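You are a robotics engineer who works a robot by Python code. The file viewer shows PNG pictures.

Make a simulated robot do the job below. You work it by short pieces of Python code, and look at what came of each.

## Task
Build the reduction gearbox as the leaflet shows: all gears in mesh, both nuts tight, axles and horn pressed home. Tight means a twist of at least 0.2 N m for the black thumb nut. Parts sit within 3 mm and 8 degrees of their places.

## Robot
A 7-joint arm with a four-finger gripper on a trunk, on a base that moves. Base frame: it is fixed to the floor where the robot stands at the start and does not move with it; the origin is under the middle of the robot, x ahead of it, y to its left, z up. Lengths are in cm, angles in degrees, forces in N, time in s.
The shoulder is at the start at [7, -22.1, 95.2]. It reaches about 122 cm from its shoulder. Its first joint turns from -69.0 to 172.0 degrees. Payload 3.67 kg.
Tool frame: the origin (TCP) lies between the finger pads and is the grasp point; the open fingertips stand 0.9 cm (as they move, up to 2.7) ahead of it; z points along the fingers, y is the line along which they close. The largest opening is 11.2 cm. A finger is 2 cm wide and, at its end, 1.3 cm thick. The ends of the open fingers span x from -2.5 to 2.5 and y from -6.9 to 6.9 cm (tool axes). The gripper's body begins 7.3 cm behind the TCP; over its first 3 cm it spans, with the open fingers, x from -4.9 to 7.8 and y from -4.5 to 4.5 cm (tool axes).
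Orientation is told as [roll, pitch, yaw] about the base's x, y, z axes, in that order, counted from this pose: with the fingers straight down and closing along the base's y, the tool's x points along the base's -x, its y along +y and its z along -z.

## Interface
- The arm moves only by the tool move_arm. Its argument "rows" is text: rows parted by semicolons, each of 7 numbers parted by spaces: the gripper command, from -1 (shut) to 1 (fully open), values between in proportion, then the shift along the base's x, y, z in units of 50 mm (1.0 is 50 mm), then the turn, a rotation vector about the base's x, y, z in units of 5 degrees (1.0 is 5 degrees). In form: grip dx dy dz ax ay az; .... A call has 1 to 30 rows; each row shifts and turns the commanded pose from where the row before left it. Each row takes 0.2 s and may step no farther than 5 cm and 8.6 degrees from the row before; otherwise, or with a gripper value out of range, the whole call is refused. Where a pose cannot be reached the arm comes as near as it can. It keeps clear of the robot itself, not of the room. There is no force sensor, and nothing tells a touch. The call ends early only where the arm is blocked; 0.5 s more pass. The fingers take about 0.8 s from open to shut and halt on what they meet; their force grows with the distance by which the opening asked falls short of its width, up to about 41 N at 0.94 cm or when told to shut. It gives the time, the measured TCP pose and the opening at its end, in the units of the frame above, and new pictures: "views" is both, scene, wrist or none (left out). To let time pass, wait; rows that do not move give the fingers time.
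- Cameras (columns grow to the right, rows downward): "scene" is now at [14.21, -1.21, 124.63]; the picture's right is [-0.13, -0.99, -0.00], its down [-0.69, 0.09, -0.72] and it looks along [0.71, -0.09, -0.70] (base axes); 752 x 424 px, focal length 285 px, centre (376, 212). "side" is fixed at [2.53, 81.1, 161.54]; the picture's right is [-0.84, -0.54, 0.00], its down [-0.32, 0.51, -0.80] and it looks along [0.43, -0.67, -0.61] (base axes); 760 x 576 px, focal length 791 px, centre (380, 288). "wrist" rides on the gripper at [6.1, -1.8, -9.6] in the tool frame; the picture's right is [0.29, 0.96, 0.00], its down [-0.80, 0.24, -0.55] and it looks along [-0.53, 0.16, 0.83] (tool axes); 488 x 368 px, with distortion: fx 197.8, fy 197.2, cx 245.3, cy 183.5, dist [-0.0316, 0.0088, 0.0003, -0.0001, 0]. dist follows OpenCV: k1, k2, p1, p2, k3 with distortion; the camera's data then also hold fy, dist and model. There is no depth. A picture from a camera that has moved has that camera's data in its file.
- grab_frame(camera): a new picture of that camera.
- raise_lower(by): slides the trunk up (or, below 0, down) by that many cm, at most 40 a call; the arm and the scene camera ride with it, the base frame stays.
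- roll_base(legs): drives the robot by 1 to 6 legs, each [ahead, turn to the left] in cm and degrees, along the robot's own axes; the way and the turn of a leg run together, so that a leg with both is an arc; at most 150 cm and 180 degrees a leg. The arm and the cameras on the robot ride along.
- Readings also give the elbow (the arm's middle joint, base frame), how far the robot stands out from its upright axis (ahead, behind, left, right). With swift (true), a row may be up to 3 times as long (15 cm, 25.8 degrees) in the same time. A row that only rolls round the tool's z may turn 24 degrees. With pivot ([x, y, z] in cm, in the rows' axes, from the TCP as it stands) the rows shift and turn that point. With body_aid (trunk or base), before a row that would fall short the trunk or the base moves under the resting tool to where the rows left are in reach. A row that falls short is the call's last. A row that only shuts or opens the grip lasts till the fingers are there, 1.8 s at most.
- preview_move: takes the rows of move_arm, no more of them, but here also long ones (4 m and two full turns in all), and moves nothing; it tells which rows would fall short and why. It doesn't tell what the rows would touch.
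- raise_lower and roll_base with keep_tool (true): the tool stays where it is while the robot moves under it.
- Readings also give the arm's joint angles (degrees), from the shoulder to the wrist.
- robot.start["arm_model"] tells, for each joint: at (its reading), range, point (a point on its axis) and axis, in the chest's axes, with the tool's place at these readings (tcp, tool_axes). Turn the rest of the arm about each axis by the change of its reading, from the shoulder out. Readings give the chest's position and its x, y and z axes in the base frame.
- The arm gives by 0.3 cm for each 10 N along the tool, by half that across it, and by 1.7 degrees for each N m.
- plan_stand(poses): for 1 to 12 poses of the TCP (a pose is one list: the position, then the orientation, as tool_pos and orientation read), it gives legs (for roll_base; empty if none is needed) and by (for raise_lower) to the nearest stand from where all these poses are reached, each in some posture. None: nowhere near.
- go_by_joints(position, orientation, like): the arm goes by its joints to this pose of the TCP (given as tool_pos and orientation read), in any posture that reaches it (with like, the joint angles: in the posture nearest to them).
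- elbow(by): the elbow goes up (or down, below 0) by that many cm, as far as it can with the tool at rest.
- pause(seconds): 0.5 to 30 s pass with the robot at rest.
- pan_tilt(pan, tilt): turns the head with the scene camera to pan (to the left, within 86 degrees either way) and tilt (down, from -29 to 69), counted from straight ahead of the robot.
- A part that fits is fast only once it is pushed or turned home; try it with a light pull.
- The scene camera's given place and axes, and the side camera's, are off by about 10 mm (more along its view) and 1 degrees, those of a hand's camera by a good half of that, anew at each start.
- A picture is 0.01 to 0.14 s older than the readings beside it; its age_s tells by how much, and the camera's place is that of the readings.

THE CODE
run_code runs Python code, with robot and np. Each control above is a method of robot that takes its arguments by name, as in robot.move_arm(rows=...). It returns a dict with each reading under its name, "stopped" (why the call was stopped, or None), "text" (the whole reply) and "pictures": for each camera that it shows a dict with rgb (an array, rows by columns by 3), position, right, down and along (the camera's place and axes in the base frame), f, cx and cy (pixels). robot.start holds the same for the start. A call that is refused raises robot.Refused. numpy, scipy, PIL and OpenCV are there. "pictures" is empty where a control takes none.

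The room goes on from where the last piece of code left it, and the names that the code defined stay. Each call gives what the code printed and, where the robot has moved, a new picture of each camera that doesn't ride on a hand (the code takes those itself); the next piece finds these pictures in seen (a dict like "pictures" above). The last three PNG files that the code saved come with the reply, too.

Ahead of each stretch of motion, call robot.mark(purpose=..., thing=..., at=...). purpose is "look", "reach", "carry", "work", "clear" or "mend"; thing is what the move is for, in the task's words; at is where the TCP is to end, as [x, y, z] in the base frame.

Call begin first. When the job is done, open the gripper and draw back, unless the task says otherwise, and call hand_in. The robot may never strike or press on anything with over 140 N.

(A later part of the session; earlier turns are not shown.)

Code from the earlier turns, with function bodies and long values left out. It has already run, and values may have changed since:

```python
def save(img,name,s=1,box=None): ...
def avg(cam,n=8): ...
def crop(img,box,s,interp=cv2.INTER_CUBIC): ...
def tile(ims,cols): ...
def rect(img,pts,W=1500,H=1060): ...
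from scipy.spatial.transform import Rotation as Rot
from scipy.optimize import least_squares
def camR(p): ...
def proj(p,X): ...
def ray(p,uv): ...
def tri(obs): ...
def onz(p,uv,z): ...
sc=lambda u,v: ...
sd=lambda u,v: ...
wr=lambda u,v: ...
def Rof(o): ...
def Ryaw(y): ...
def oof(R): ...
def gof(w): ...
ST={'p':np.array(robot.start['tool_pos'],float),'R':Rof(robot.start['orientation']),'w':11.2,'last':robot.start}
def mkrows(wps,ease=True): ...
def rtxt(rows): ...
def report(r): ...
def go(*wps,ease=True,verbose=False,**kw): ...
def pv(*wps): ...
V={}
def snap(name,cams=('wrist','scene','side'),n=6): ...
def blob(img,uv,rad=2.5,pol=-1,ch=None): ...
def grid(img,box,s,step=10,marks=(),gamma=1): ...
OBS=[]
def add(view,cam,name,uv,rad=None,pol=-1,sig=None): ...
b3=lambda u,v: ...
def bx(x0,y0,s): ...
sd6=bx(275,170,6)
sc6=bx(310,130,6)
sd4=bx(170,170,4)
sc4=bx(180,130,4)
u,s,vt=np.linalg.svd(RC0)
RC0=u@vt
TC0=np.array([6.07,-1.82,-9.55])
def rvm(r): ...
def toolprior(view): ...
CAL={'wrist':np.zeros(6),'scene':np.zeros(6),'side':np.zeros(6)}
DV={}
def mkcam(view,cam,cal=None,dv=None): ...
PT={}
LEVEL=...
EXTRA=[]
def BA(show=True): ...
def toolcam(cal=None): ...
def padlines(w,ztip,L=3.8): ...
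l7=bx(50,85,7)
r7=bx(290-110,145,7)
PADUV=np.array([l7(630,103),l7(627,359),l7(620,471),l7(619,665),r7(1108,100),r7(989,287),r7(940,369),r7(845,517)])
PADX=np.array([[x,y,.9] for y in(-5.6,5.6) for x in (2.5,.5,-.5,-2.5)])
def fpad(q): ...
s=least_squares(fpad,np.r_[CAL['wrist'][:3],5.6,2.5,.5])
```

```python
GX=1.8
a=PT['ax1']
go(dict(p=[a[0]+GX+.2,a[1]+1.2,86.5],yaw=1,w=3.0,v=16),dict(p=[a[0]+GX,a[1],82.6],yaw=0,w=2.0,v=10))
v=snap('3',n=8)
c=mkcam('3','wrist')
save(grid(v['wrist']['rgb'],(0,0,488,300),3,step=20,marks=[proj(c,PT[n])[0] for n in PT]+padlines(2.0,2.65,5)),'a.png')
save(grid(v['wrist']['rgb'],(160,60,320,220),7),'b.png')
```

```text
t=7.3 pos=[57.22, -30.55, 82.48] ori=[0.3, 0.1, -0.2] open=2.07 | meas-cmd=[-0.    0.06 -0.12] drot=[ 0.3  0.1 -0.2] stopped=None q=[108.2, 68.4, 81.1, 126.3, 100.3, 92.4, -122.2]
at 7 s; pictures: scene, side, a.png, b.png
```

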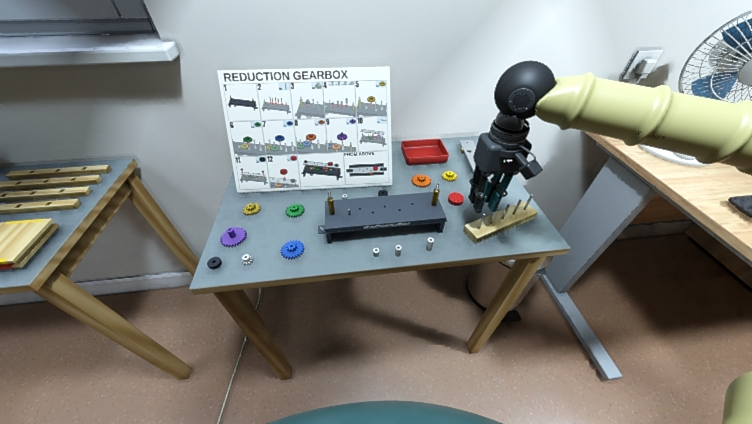

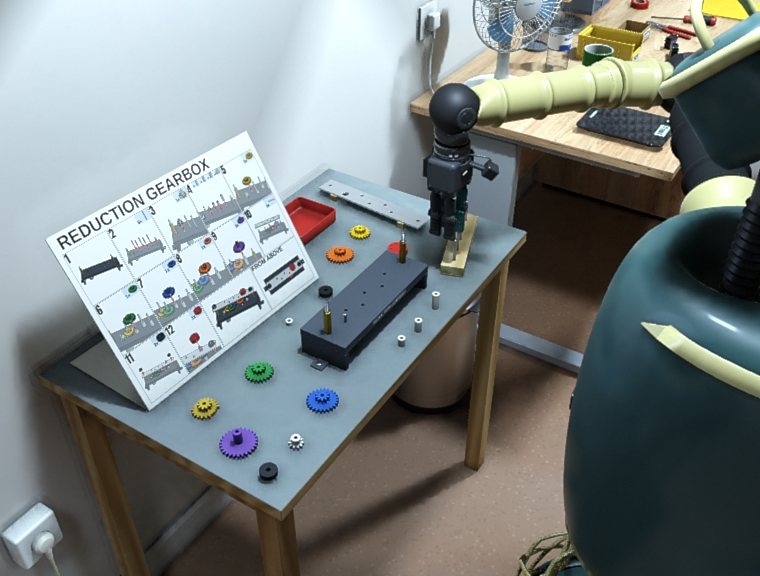

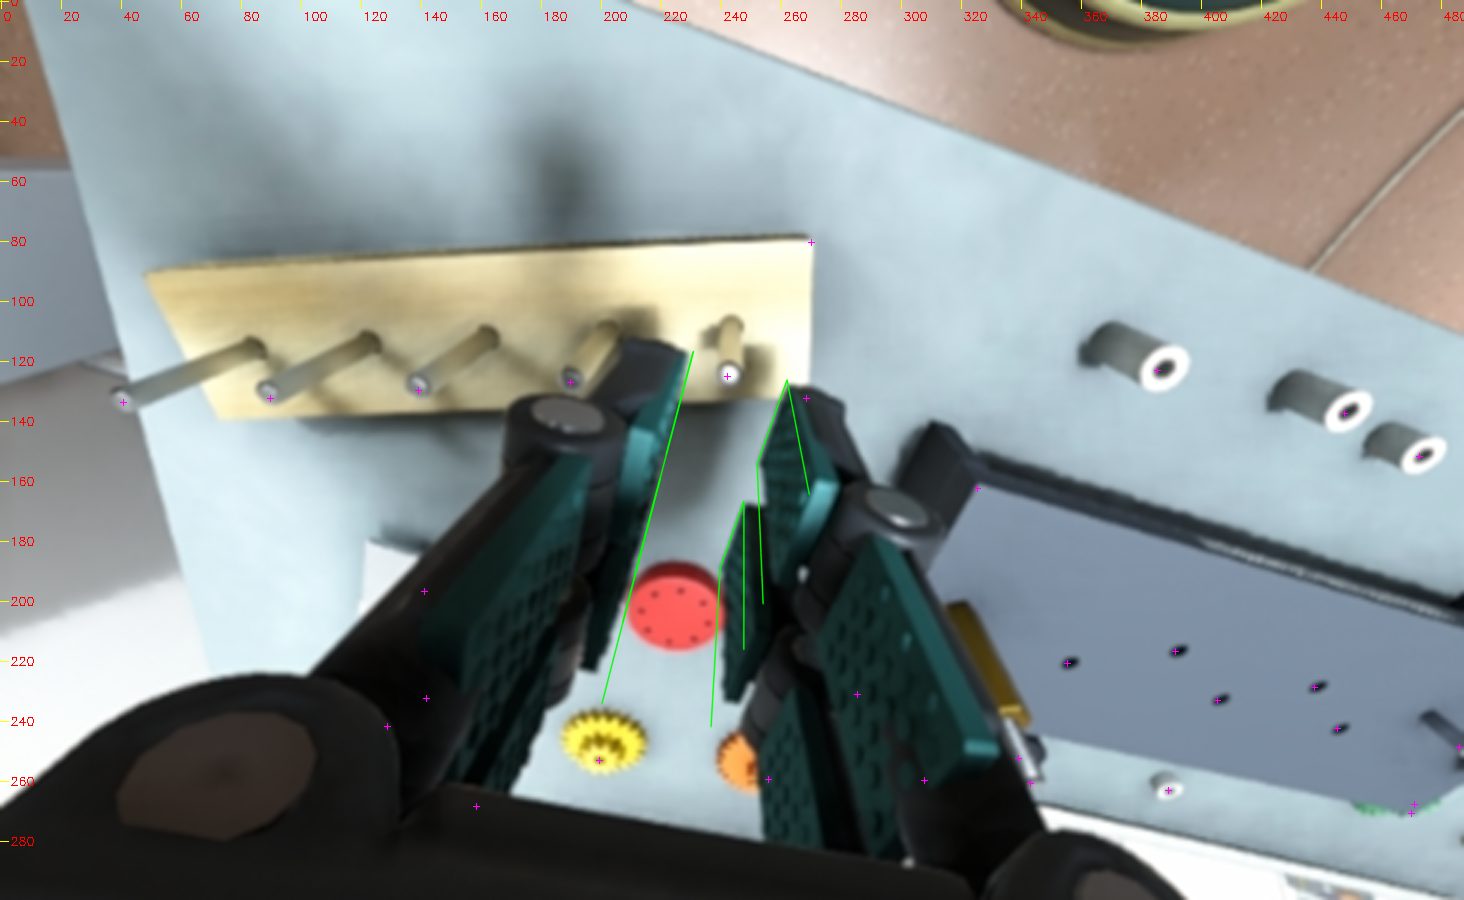

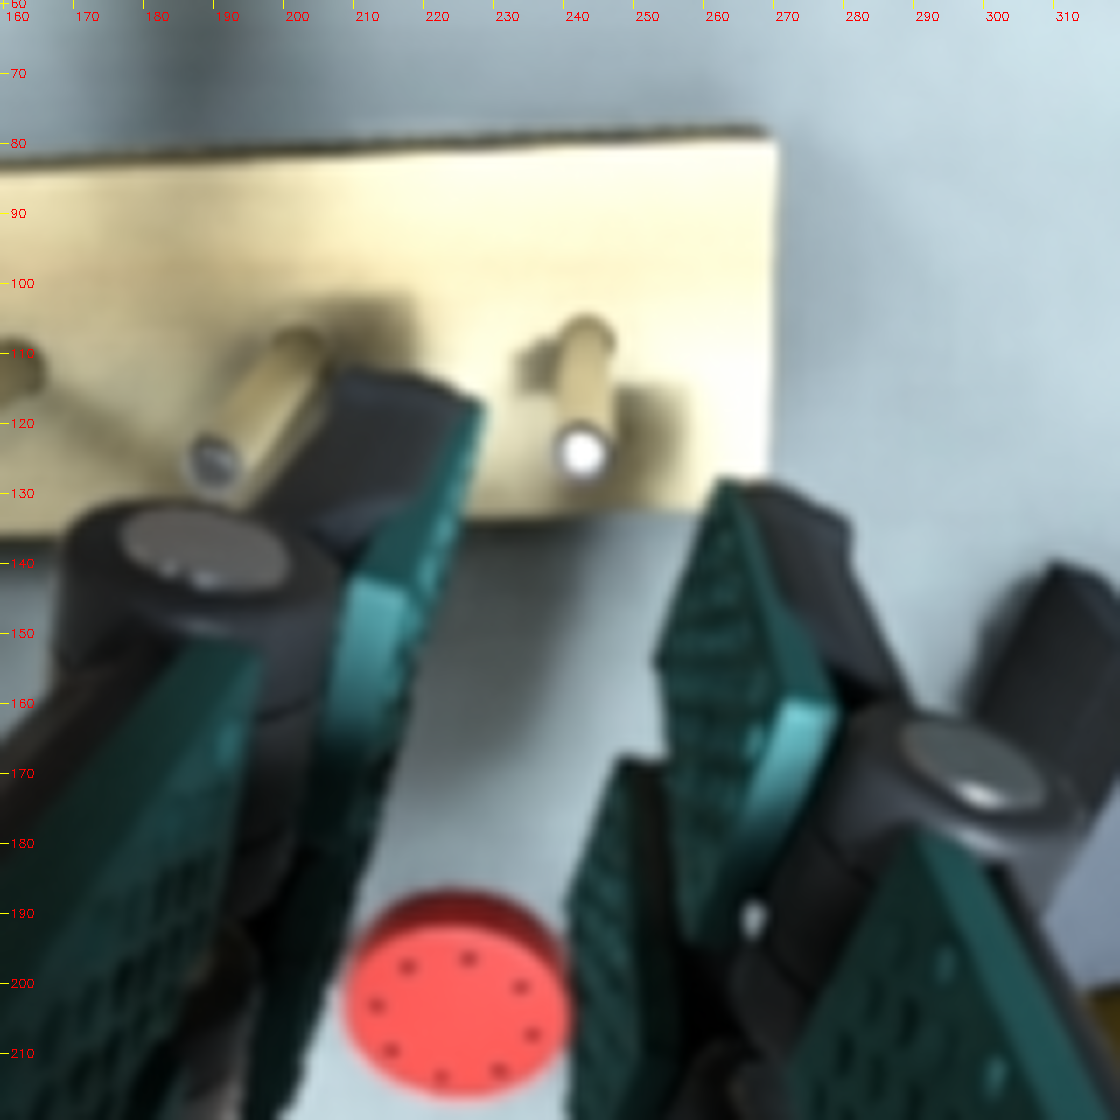

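```python
def autoadd(view,names,rad=2.4,pol=-1,cam='wrist',sig=None):
    c=mkcam(view,cam)
    for n in names:
        uv=proj(c,PT[n])[0]
        u2=blob(V[view][cam]['rgb'],uv,rad,pol); u2=blob(V[view][cam]['rgb'],u2,rad,pol)
        print(view,n,np.round(u2,2),np.round(u2-uv,2))
        OBS.append((view,cam,n,u2,sig or 0.15))
autoadd('3',['h1','h2','h3','h4','h5','sp1'],2.8)
autoadd('3',['sp2','sp3','sp4'],3.2,sig=.3)
b7=bx(160,60,7)
add('3','wrist','ax1',b7(582,453),3.5,+1)
add('3','wrist','ax2',b7(212,464),sig=.3)
add('3','wrist','ax3',b3(420,385),sig=.4); add('3','wrist','ax4',b3(269,391),sig=.4); add('3','wrist','ax5',b3(123,400),sig=.4)
add('3','wrist','bk2',b7(779,141)); add('3','wrist','bk1',b7(769,513))
add('3','wrist','yellow',b3(599,760))
c=V['3']['side']
for n,uv in dict(pl0=(417.4,220.2),pl1=(390.8,211.5),pl2=(384.5,204.2),pl3=(369,203),pl4=(361.5,195),pl6=(330,185)).items(): pass
save(tile([grid(V['3']['side']['rgb'],(310,170,440,240),10),grid(V['3']['scene']['rgb'],(440,130,505,200),10)],1),'a.png')
LEVEL.append(['ax1','ax2','ax3','ax4','ax5'])
BA()
```

```text
3 h1 [446.44 242.53] [1.17 0.06]
3 h2 [438.95 228.52] [ 1.28 -0.06]
3 h3 [406.68 232.73] [ 1.29 -0.11]
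3 h4 [392.6  216.56] [ 1.25 -0.24]
3 h5 [356.3  220.53] [ 1.1  -0.21]
3 sp1 [389.41 263.28] [0.51 0.27]
3 sp2 [474.29 151.27] [ 1.6  -0.48]
3 sp3 [449.13 136.75] [ 1.42 -0.53]
3 sp4 [387.64 122.48] [ 2.19 -0.61]
cost 54.5 n 218
wrist [-0.18  0.84  0.04  0.49 -0.18 -0.25] +- [0.03 0.02 0.03 0.06 0.14 0.08]
scene [ 0.72 -0.15 -2.18 -0.26  0.57 -0.02] +- [0.13 0.14 0.14 0.09 0.17 0.11]
side [-1.05 -0.21 -0.11  0.08  0.1  -0.03] +- [0.22 0.17 0.22 0.08 0.13 0.09]
0 [-0.    0.   -0.01 -0.01  0.01  0.02]
1 [ 0.02 -0.   -0.02 -0.01 -0.05 -0.03]
2 [-0.06  0.02  0.05  0.02  0.01 -0.06]
3 [ 0.04 -0.02 -0.02 -0.02  0.02  0.04]
ax1 [ 55.39 -30.59  78.57] [0.05 0.04 0.07]
ax2 [ 56.55 -34.05  78.57] [0.05 0.05 0.08]
ax3 [ 57.71 -37.41  78.57] [0.06 0.06 0.08]
ax4 [ 58.89 -40.87  78.56] [0.07 0.08 0.08]
ax5 [ 60.1  -44.32  78.57] [0.08 0.09 0.08]
bk1 [ 56.73 -27.68  74.06] [0.06 0.05 0.09]
bk2 [ 52.53 -29.1   74.05] [0.06 0.05 0.09]
blue [55.91 11.73 73.48] [0.07 0.05 0.06]
cFL [65.61  4.11 77.08] [0.09 0.07 0.06]
cFR [ 65.58 -22.71  77.08] [0.09 0.07 0.06]
cNL [56.71  4.03 77.08] [0.07 0.06 0.06]
cNR [ 56.81 -22.76  77.08] [0.06 0.05 0.06]
green [68.37 12.07 73.48] [0.09 0.05 0.07]
h1 [62.07 -3.93 77.08] [0.06 0.04 0.05]
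h2 [60.48 -6.69 77.08] [0.05 0.04 0.05]
h3 [62.06 -9.68 77.08] [0.05 0.04 0.05]
h4 [ 60.47 -12.93  77.09] [0.05 0.03 0.05]
h5 [ 62.06 -16.25  77.08] [0.05 0.04 0.05]
lfR [ 75.19 -13.86  72.44] [0.13 0.08 0.15]
motor [60.53 -1.44 78.54] [0.09 0.06 0.12]
nutA [53.93 27.54 73.19] [0.09 0.06 0.07]
nutB [ 71.34 -10.74  73.18] [0.07 0.04 0.07]
orange [ 76.19 -22.42  73.47] [0.08 0.05 0.07]
pinion [54.05 20.97 73.59] [0.08 0.06 0.06]
pl0 [ 68.43 -39.31  73.69] [0.1  0.13 0.11]
pl1 [ 74.82 -39.22  73.69] [0.12 0.13 0.11]
pl2 [ 77.41 -41.    73.69] [0.12 0.13 0.11]
pl3 [ 78.06 -35.91  76.44] [ 9.37 14.29 10.4 ]
pl6 [ 89.15 -37.71  76.4 ] [10.3  13.93  9.99]
postL [61.24  2.35 83.39] [0.08 0.06 0.09]
postR [ 61.26 -21.15  83.39] [0.07 0.05 0.09]
purple [61.27 25.43 74.81] [0.09 0.06 0.07]
sp1 [72.   -0.66 72.67] [0.07 0.04 0.07]
sp2 [52.5  -6.47 73.47] [0.06 0.04 0.06]
sp3 [ 52.   -11.23  74.27] [0.05 0.04 0.06]
sp4 [ 52.59 -18.41  75.03] [0.05 0.04 0.06]
tblL [48.89 31.49 71.64] [0.11 0.11 0.13]
tblR [ 48.89 -50.37  71.64] [0.14 0.22 0.14]
ybad [70.17 22.89 73.47] [0.11 0.06 0.07]
yellow [ 77.19 -30.97  73.47] [0.09 0.07 0.07]
at 7 s; pictures: a.png
```

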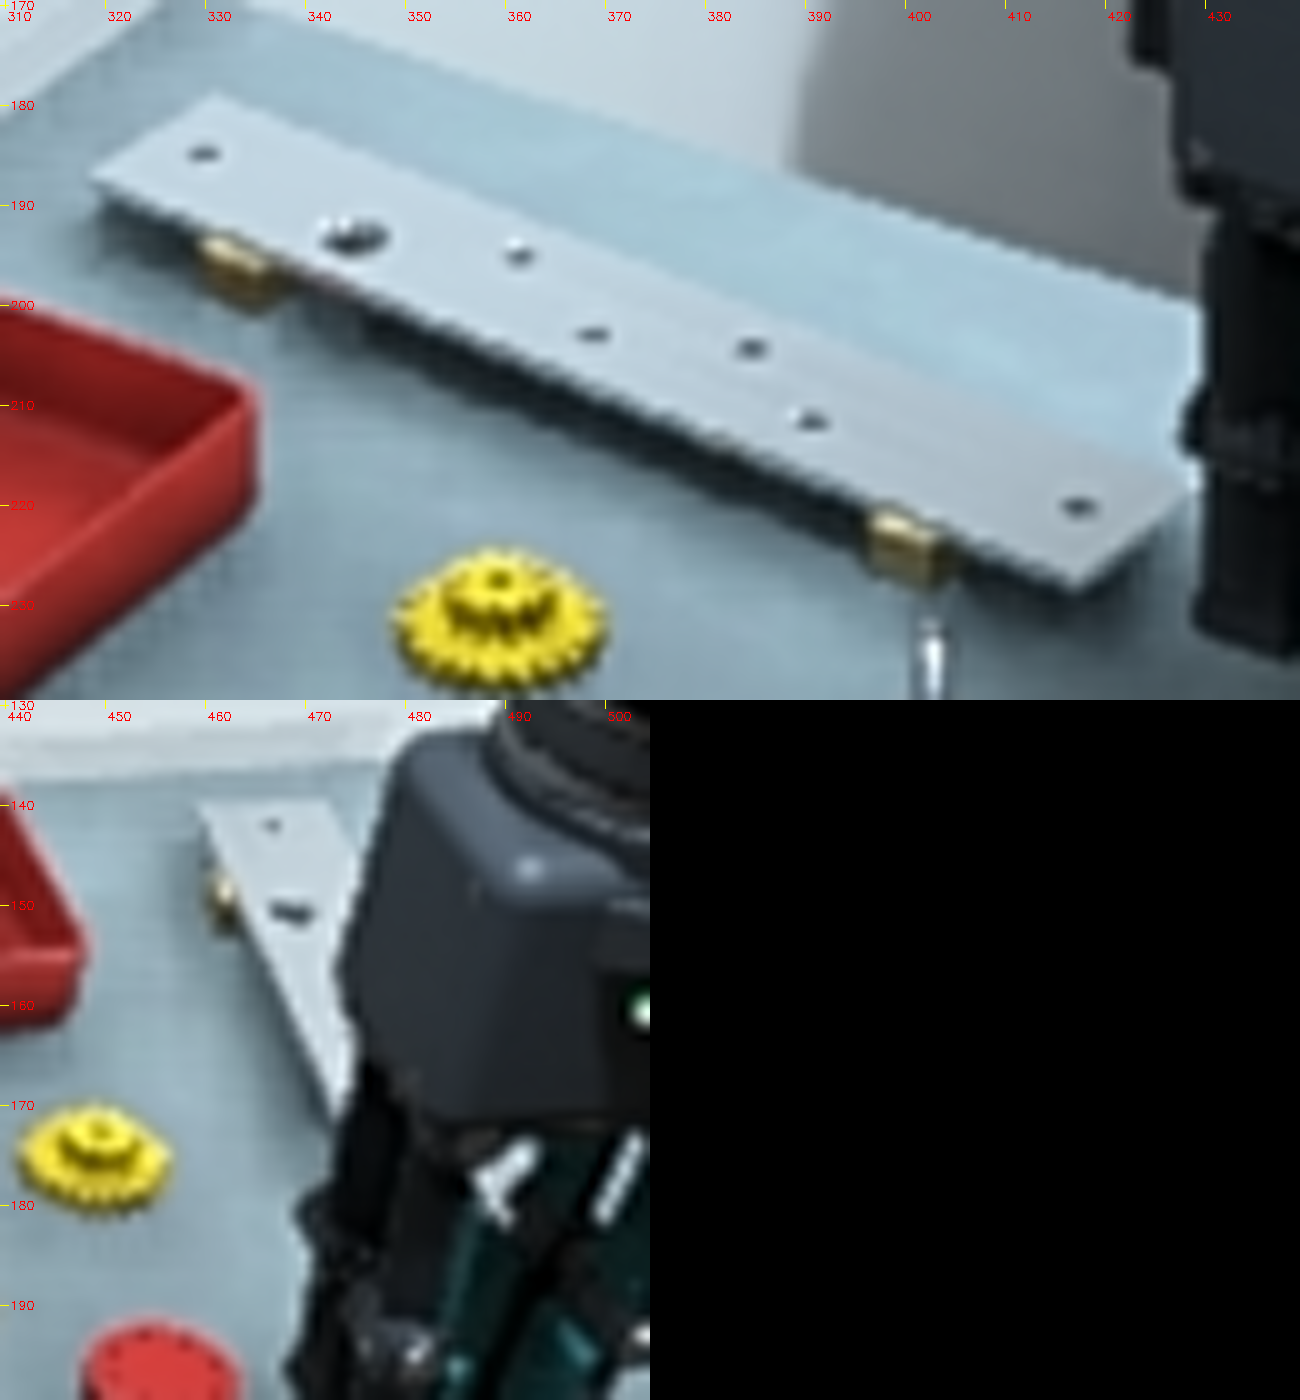

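```python
a=PT['ax1']
go(dict(p=[a[0]+GX,a[1]-.02,79.2],w=1.6,v=8),dict(w=0,n=1))
v=snap('4',n=8)
c=mkcam('4','wrist')
save(grid(v['wrist']['rgb'],(0,0,488,300),3,step=20,marks=[proj(c,PT[n])[0] for n in PT]+padlines(.5,2.7,3.8)),'a.png')
save(grid(v['wrist']['rgb'],(190,80,300,220),8),'b.png')
save(tile([grid(v['side']['rgb'],(415,190,495,280),8),grid(v['scene']['rgb'],(455,170,535,250),8)],2),'c.png')
```

```text
t=9.7 pos=[57.1, -30.53, 79.38] ori=[-0.1, 0.2, -0.2] open=0.62 | meas-cmd=[-0.09  0.08  0.18] drot=[-0.1  0.2 -0.2] stopped=None q=[106.5, 68.5, 79.0, 127.0, 97.5, 90.1, -121.9]
at 10 s; pictures: scene, side, a.png, b.png, c.png
```

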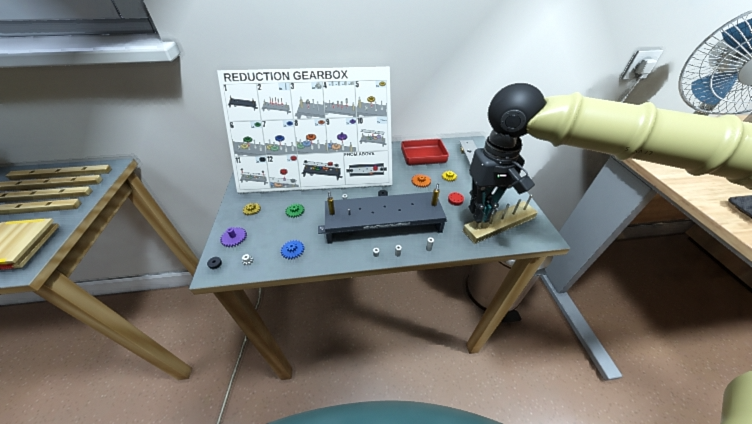

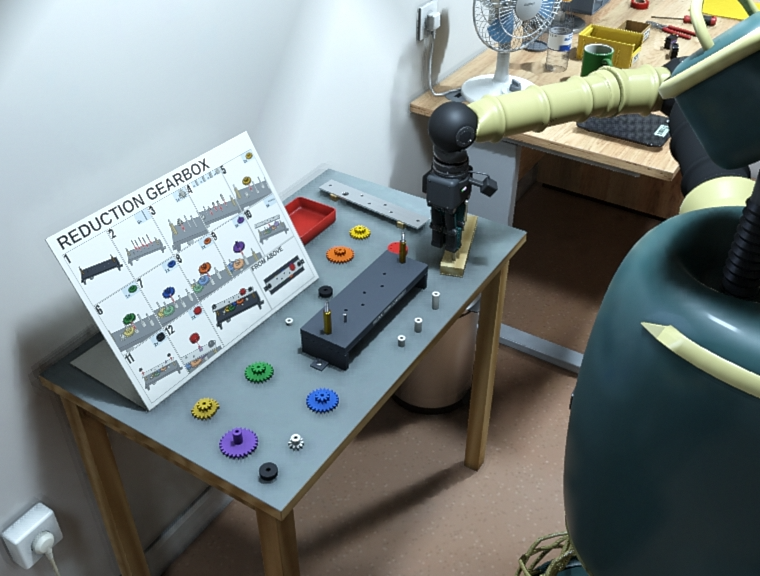

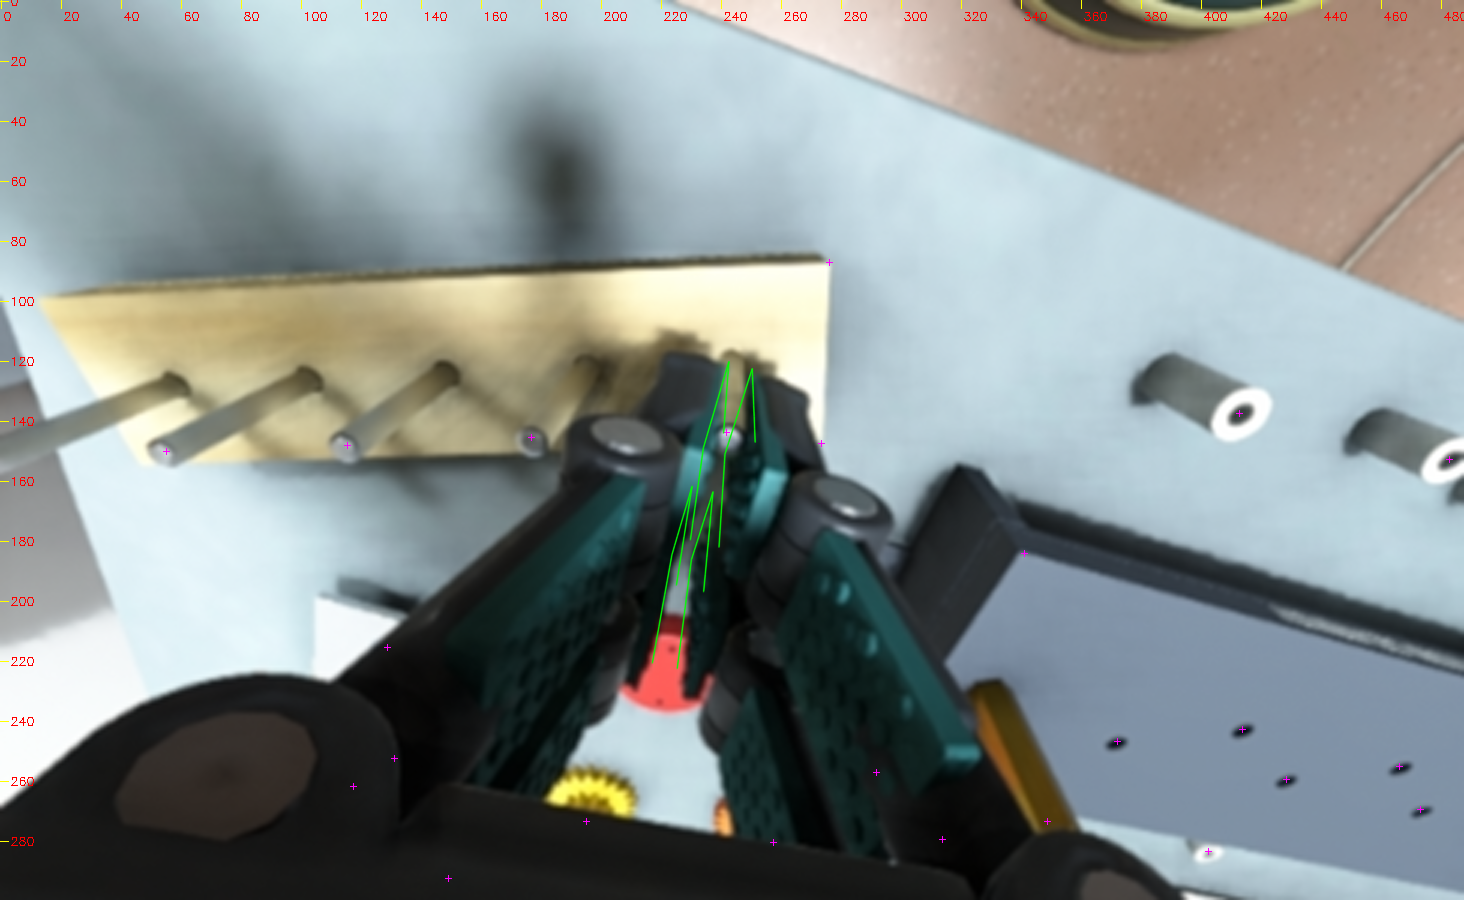

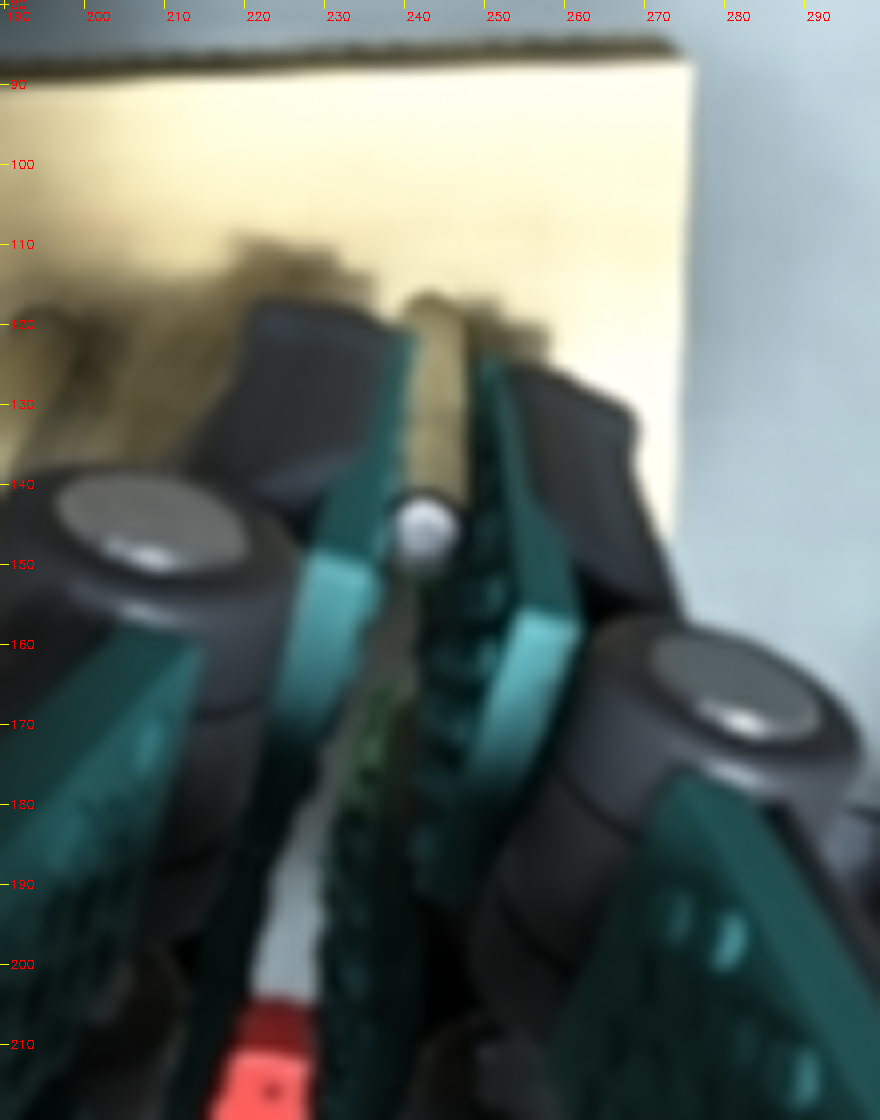

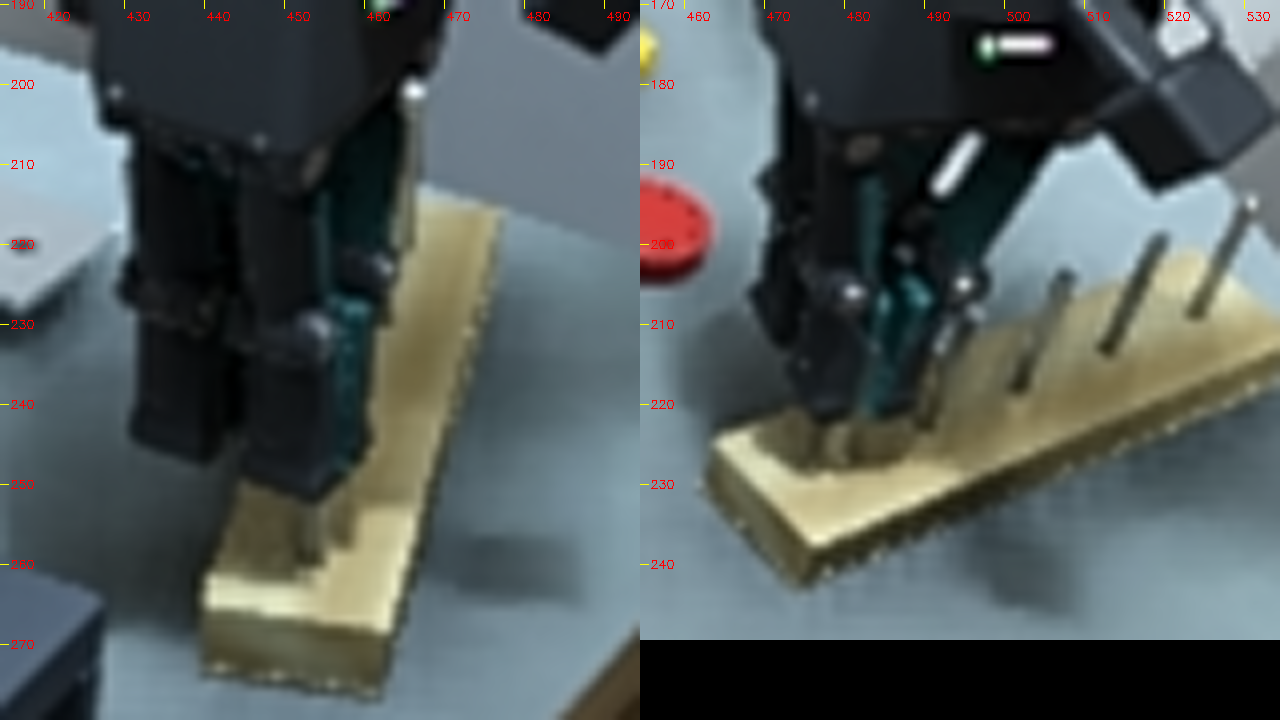

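```python
def fitview(view,obs,sp=.06,sr=.12,quiet=False):
    """obs: list of (X,uv,sig); refines the pose of one wrist view"""
    X=np.array([o[0] for o in obs]); uv=np.array([o[1] for o in obs]); sg=np.array([o[2] for o in obs])
    def f(q): return np.r_[((proj(mkcam(view,'wrist',dv=q),X)-uv)/sg[:,None]).ravel(),q[:3]/sp,q[3:]/sr]
    s=least_squares(f,np.zeros(6),loss='soft_l1',f_scale=2); DV[view]=s.x
    c=mkcam(view,'wrist'); pt,Rt=c['tool']
    if not quiet: print('view',view,'dv',np.round(s.x,2),'res',np.round((proj(c,X)-uv),2).tolist(),'tool',np.round(pt,3),np.round(oof(Rt),2),'tool-cmd',np.round(pt-V[view]['cmd'][0],3))
    return c
def findobs(view,names,rad=2.8,pol=-1,sig=.15):
    c=mkcam(view,'wrist'); out=[]
    for n in names:
        uv=proj(c,PT[n])[0]
        u2=blob(V[view]['wrist']['rgb'],uv,rad,pol); u2=blob(V[view]['wrist']['rgb'],u2,rad,pol)
        out.append((PT[n],u2,sig))
    return out
b8=bx(190,80,8)
c=mkcam('4','wrist')
o=findobs('4',['h1','h2','h3','h4','h5'])+findobs('4',['sp4'],4,sig=.3)+[(PT['bk2'],b8(694,63),.5),(PT['ax2'],b3(533,441),.4),(PT['ax3'],b3(347,447),.4),(PT['ax4'],b3(165,452),.4)]
c=fitview('4',o)
pt,Rt=c['tool']
top=onz(c,b8(424,526),78.57); print('top world',top,'tool',Rt.T@(top-pt))
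robot.mark(purpose='carry',thing='first axle',at=[63.87,-3.93,80])
p=ST['p'].copy(); h=PT['h1']
go(dict(p=p+[0,0,3.2],v=8),dict(p=[58.2,-28,87.3],v=16),dict(p=[60.5,-18,87.8],v=20),dict(p=[h[0]+GX,h[1],86],v=20))
v=snap('5',n=8)
c=mkcam('5','wrist')
save(grid(v['wrist']['rgb'],(0,0,488,300),3,step=20,marks=[proj(c,PT[n])[0] for n in PT]),'a.png')
save(grid(v['wrist']['rgb'],(190,80,300,170),12),'b.png')
save(tile([grid(v['side']['rgb'],(305,250,385,340),8),grid(v['scene']['rgb'],(320,150,400,230),8)],2),'c.png')
```

```text
view 4 dv [-0.02 -0.01 -0.04 -0.07 -0.05  0.02] res [[0.01, -0.05], [-0.47, 0.11], [0.17, -0.09], [0.09, 0.08], [0.23, -0.09], [-0.16, 0.38], [-0.26, 0.09], [-0.79, -0.58], [-0.13, -0.24], [0.3, 0.32]] tool [ 57.126 -30.561  79.335] [-0.14  0.2  -0.09] tool-cmd [-0.065  0.052  0.135]
top world [ 55.4270936  -30.52508408  78.57      ] tool [1.69636038 0.03478126 0.77067122]
t=12.8 pos=[63.81, -3.83, 86.11] ori=[0.0, 0.1, -0.2] open=0.62 | meas-cmd=[-0.06  0.1   0.11] drot=[ 0.   0.1 -0.2] stopped=None q=[108.0, 35.9, 83.8, 113.4, 105.1, 88.3, -103.3]
at 13 s; pictures: scene, side, a.png, b.png, c.png
```

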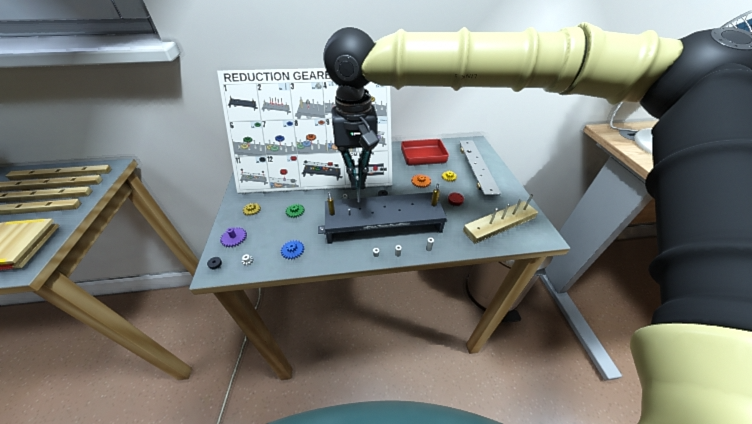

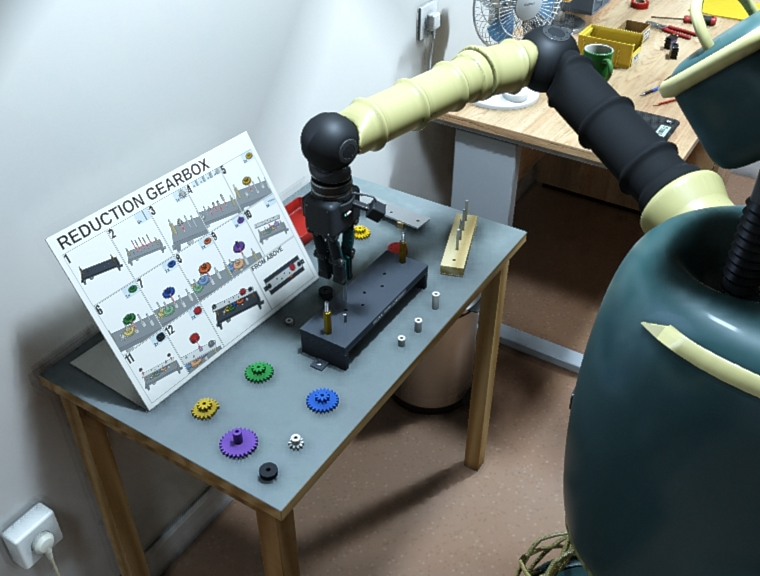

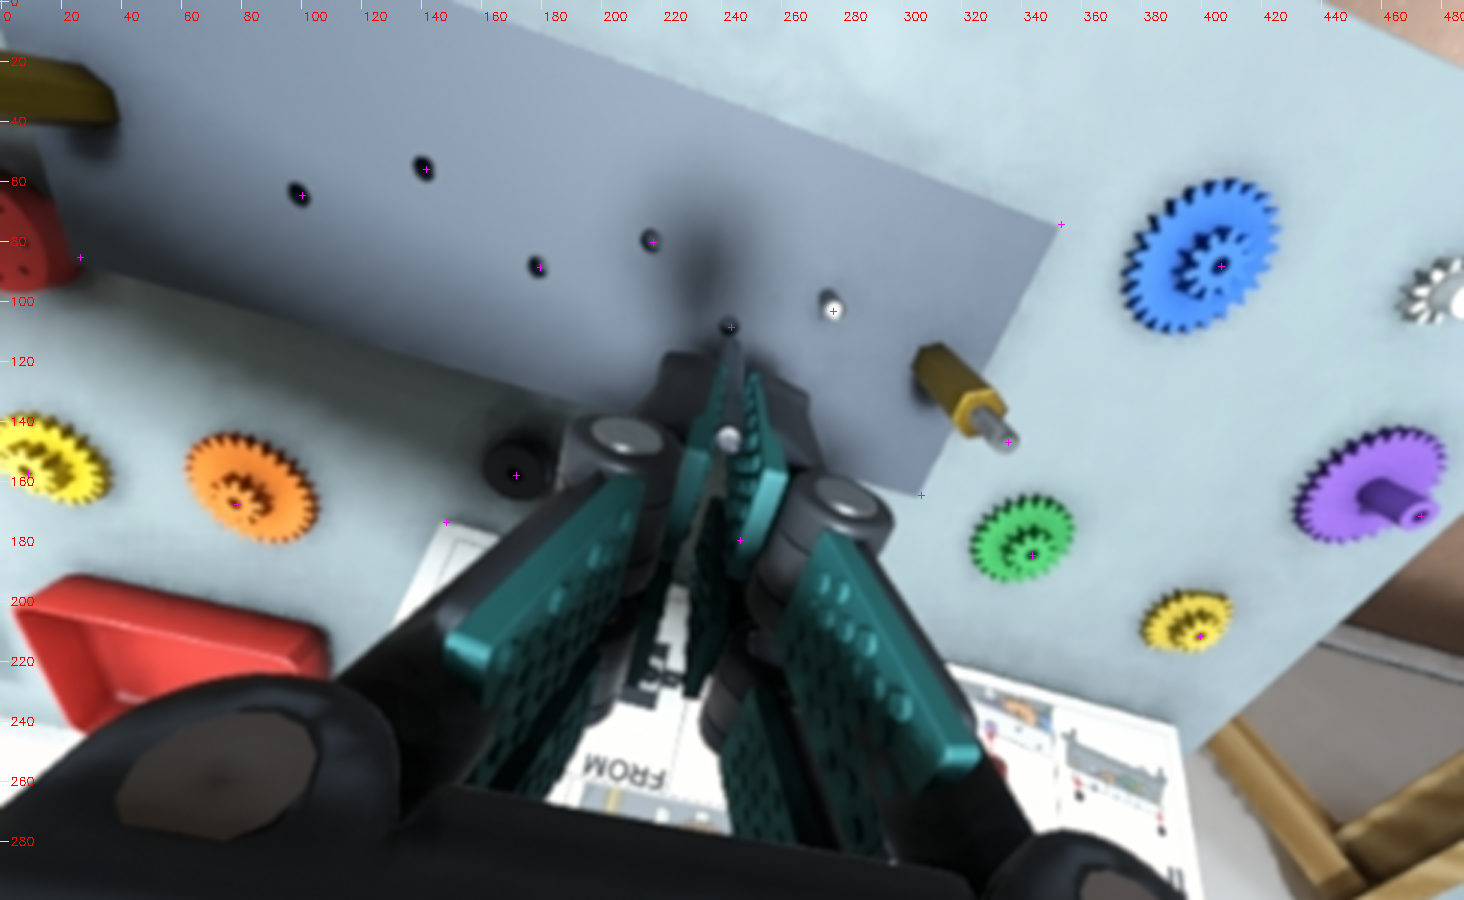

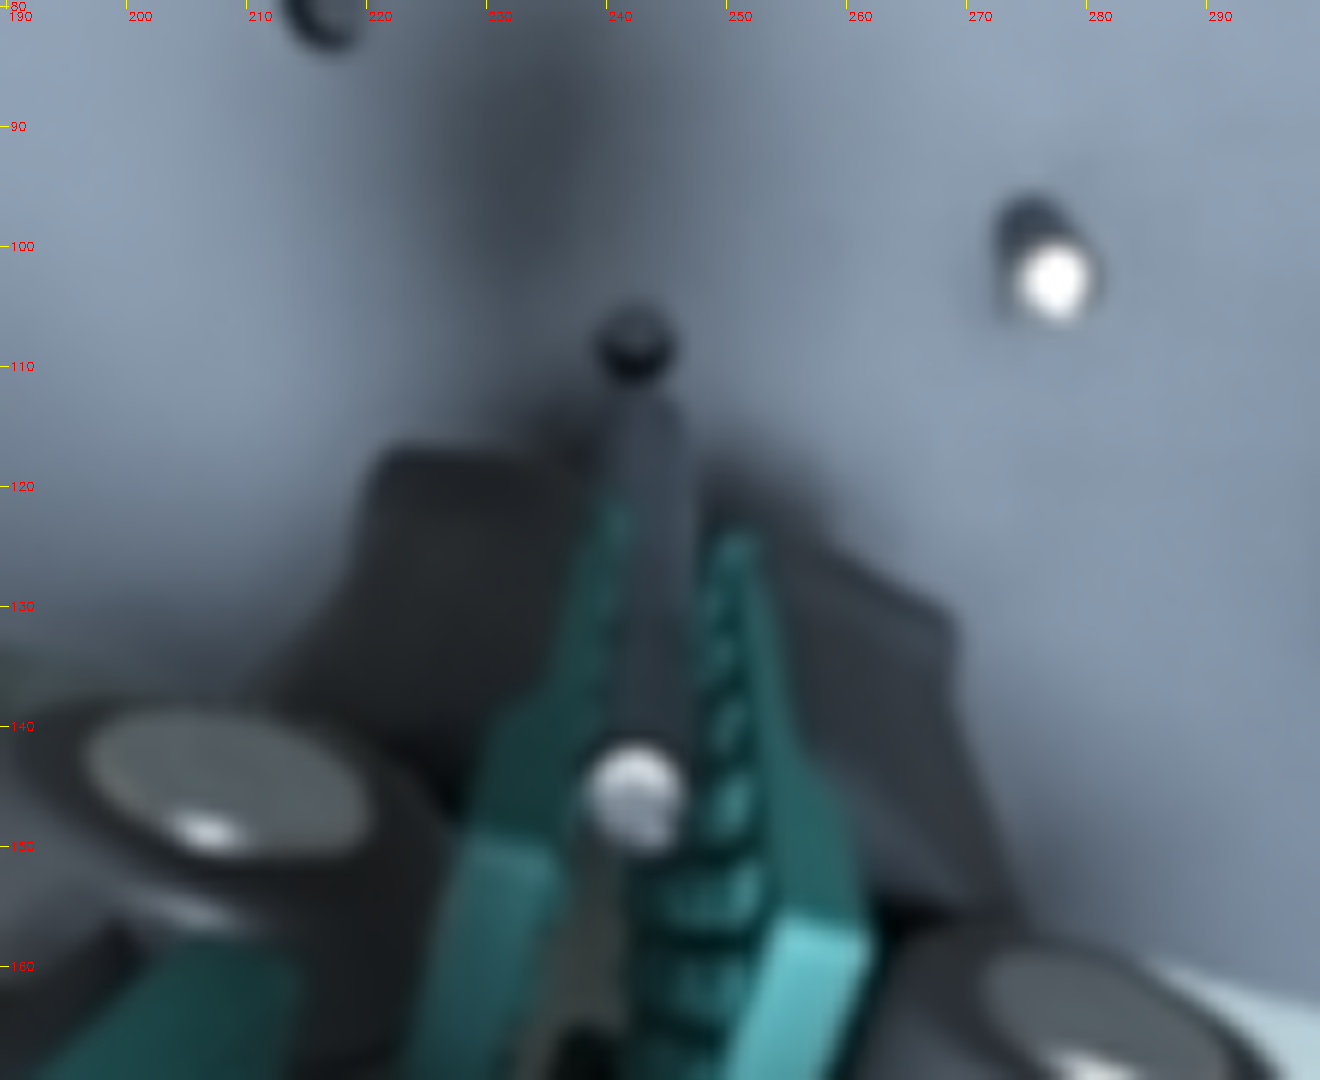

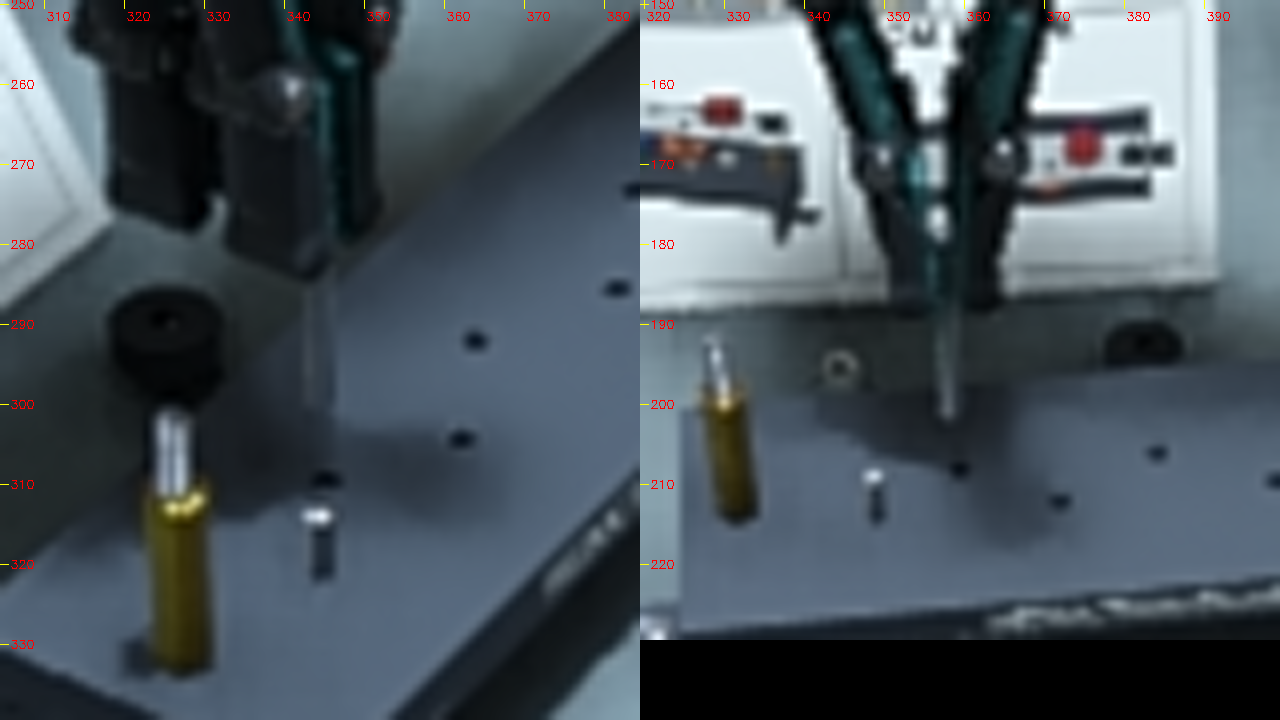

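```python
from scipy.ndimage import map_coordinates
def circ(C,r,n=48,R=None,a0=0,a1=360):
    t=np.radians(np.linspace(a0,a1,n)); d=np.stack([np.cos(t),np.sin(t),0*t],1)*r
    if R is not None: d=d@R.T
    return np.asarray(C)+d
def samp(g,uv):
    if g.ndim==2: return map_coordinates(g,[uv[...,1],uv[...,0]],order=3,mode='nearest')
    return np.stack([samp(g[...,k],uv) for k in range(g.shape[2])],-1)
def fitcirc(cam,C,r,pol=1,g=None,search=1.8,arc=(0,360),fixr=False,n=40,iters=3,R=None,ret=False):
    """circle at height C[2]; pol=+1: brighter outside, -1 darker outside, 0 any colour edge. returns centre, r"""
    g=cam['rgb'].mean(2) if (g is None and pol) else (cam['rgb'] if g is None else g)
    C=np.array(C,float)
    for it in range(iters):
        t=np.radians(np.linspace(arc[0],arc[1],n,endpoint=False)); d=np.stack([np.cos(t),np.sin(t),0*t],1)
        tt=np.stack([-np.sin(t),np.cos(t),0*t],1)
        P=proj(cam,C+r*d); T=proj(cam,C+r*d+1e-3*tt)-P; N=np.stack([T[:,1],-T[:,0]],1); N/=np.linalg.norm(N,axis=1)[:,None]
        N*=np.sign(((proj(cam,C+1.01*r*d)-P)*N).sum(1))[:,None]
        ss=np.arange(-search,search+.01,.1)
        Q=P[:,None]+ss[None,:,None]*N[:,None]
        gr=samp(g,Q+.4*N[:,None])-samp(g,Q-.4*N[:,None])
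        gr=gr*pol if pol else (np.linalg.norm(gr,axis=-1) if gr.ndim==3 else abs(gr))
        k=gr.argmax(1); st=gr.max(1); ok=(k>0)&(k<len(ss)-1)&(st>0.2*np.percentile(st,75))
        E=Q[np.arange(n),k][ok]
        W=np.array([onz(cam,e,C[2]) for e in E])
        pxs=np.linalg.norm(C-cam['position'])/cam['f']
        wt=np.sqrt(np.minimum(st[ok]/np.median(st[ok]),1))
        def f(q): return wt*(np.hypot(W[:,0]-q[0],W[:,1]-q[1])-(r if fixr else q[2]))/pxs
        s=least_squares(f,[C[0],C[1],r],loss='soft_l1',f_scale=.25)
        C[:2]=s.x[:2]; r=r if fixr else s.x[2]
    if ret: return C,r,np.std(s.fun),ok.sum()
    return C,r
c=mkcam('5','wrist')
for n in ['h1','h2','h3','h4','h5']:
    C,r,sd_,k=fitcirc(c,PT[n],.3,ret=True); print(n,np.round(C-PT[n],3),round(r,3),round(sd_,2),k)
    OBS.append(('5','wrist',n,proj(c,C)[0],.15))
b12=bx(190,80,12)
add('5','wrist','motor',b12(1058,281),3.5,+1,sig=.25)
add('5','wrist','blue',b3(1221,265),3,sig=.3); add('5','wrist','green',b3(1032,556),2.2,sig=.3); add('5','wrist','orange',b3(238,504),2.2,sig=.3)
add('5','wrist','purple',b3(1420,517),2.5,sig=.4); add('5','wrist','postL',b3(1005,441)); add('5','wrist','cNL',b3(1059,226));add('5','wrist','cFL',b3(918,496))
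for (X,uv,sg),n in zip(o,['h1','h2','h3','h4','h5','sp4','bk2','ax2','ax3','ax4']): OBS.append(('4','wrist',n,uv,sg))
BA(False)
for n in ['h1','h2','h3','h4','h5','motor','postL','postR']: print(n,np.round(PT[n],3))
c=mkcam('5','wrist'); pt,Rt=c['tool']; print('tool',pt,oof(Rt),'cmd',ST['p'])
tc=toolcam()
tp=onz(tc,b12(636,795),0.77); print('top in tool',tp)
print('hole in tool',Rt.T@(PT['h1']-pt))
A=np.array([tp[0],tp[1],6.85])
mk=[proj(tc,circ(A,.3)),proj(tc,circ(tp,.3)),proj(c,circ(PT['h1'],.3))]
im=v['wrist']['rgb']
save(tile([grid(np.clip((im-20)*2.5,0,255),(225,98,262,155),18,marks=mk),grid(np.clip((im-20)*2.5,0,255),(225,98,262,155),18)],2),'a.png')
cs,cd=mkcam('5','scene'),mkcam('5','side')
Aw=pt+Rt@A; Tw=pt+Rt@tp
save(tile([grid(v['side']['rgb']*1.8,(330,275,360,320),18,marks=[proj(cd,Aw)[0],proj(cd,PT['h1'])[0],proj(cd,Tw)[0]]),grid(v['scene']['rgb']*1.8,(345,175,375,215),18,marks=[proj(cs,Aw)[0],proj(cs,PT['h1'])[0],proj(cs,Tw)[0]])],2),'b.png')
```

```text
h1 [-0.013 -0.091  0.   ] 0.291 0.09 40
h2 [-0.011 -0.072  0.   ] 0.299 0.08 40
h3 [ 0.01 -0.08  0.  ] 0.272 0.09 34
h4 [ 0.01  -0.069  0.   ] 0.268 0.09 40
h5 [ 0.018 -0.078  0.   ] 0.271 0.04 40
moved 5 wrist orange [ 79.         167.66666667] [ 77.71558196 167.31904397]
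cost 66.5 n 264
wrist [-0.18  0.84  0.04  0.51 -0.17 -0.25] +- [0.03 0.02 0.03 0.05 0.11 0.07]
scene [ 0.75 -0.16 -2.18 -0.26  0.58 -0.03] +- [0.13 0.14 0.14 0.09 0.16 0.1 ]
side [-0.99 -0.25 -0.16  0.06  0.11 -0.05] +- [0.21 0.15 0.2  0.07 0.11 0.08]
h1 [62.056 -3.964 77.109]
h2 [60.46  -6.709 77.107]
h3 [62.064 -9.706 77.102]
h4 [ 60.473 -12.939  77.11 ]
h5 [ 62.069 -16.266  77.1  ]
motor [60.491 -1.417 78.625]
postL [61.226  2.316 83.397]
postR [ 61.261 -21.166  83.401]
tool [63.82111919 -3.80662675 86.16952168] [ 0.00533157  0.09886971 -0.11012819] cmd [63.86784633 -3.92930855 86.        ]
top in tool [1.66921478 0.04260119 0.77      ]
hole in tool [ 1.74874181 -0.16132248  9.06384049]
at 13 s; pictures: a.png, b.png
```

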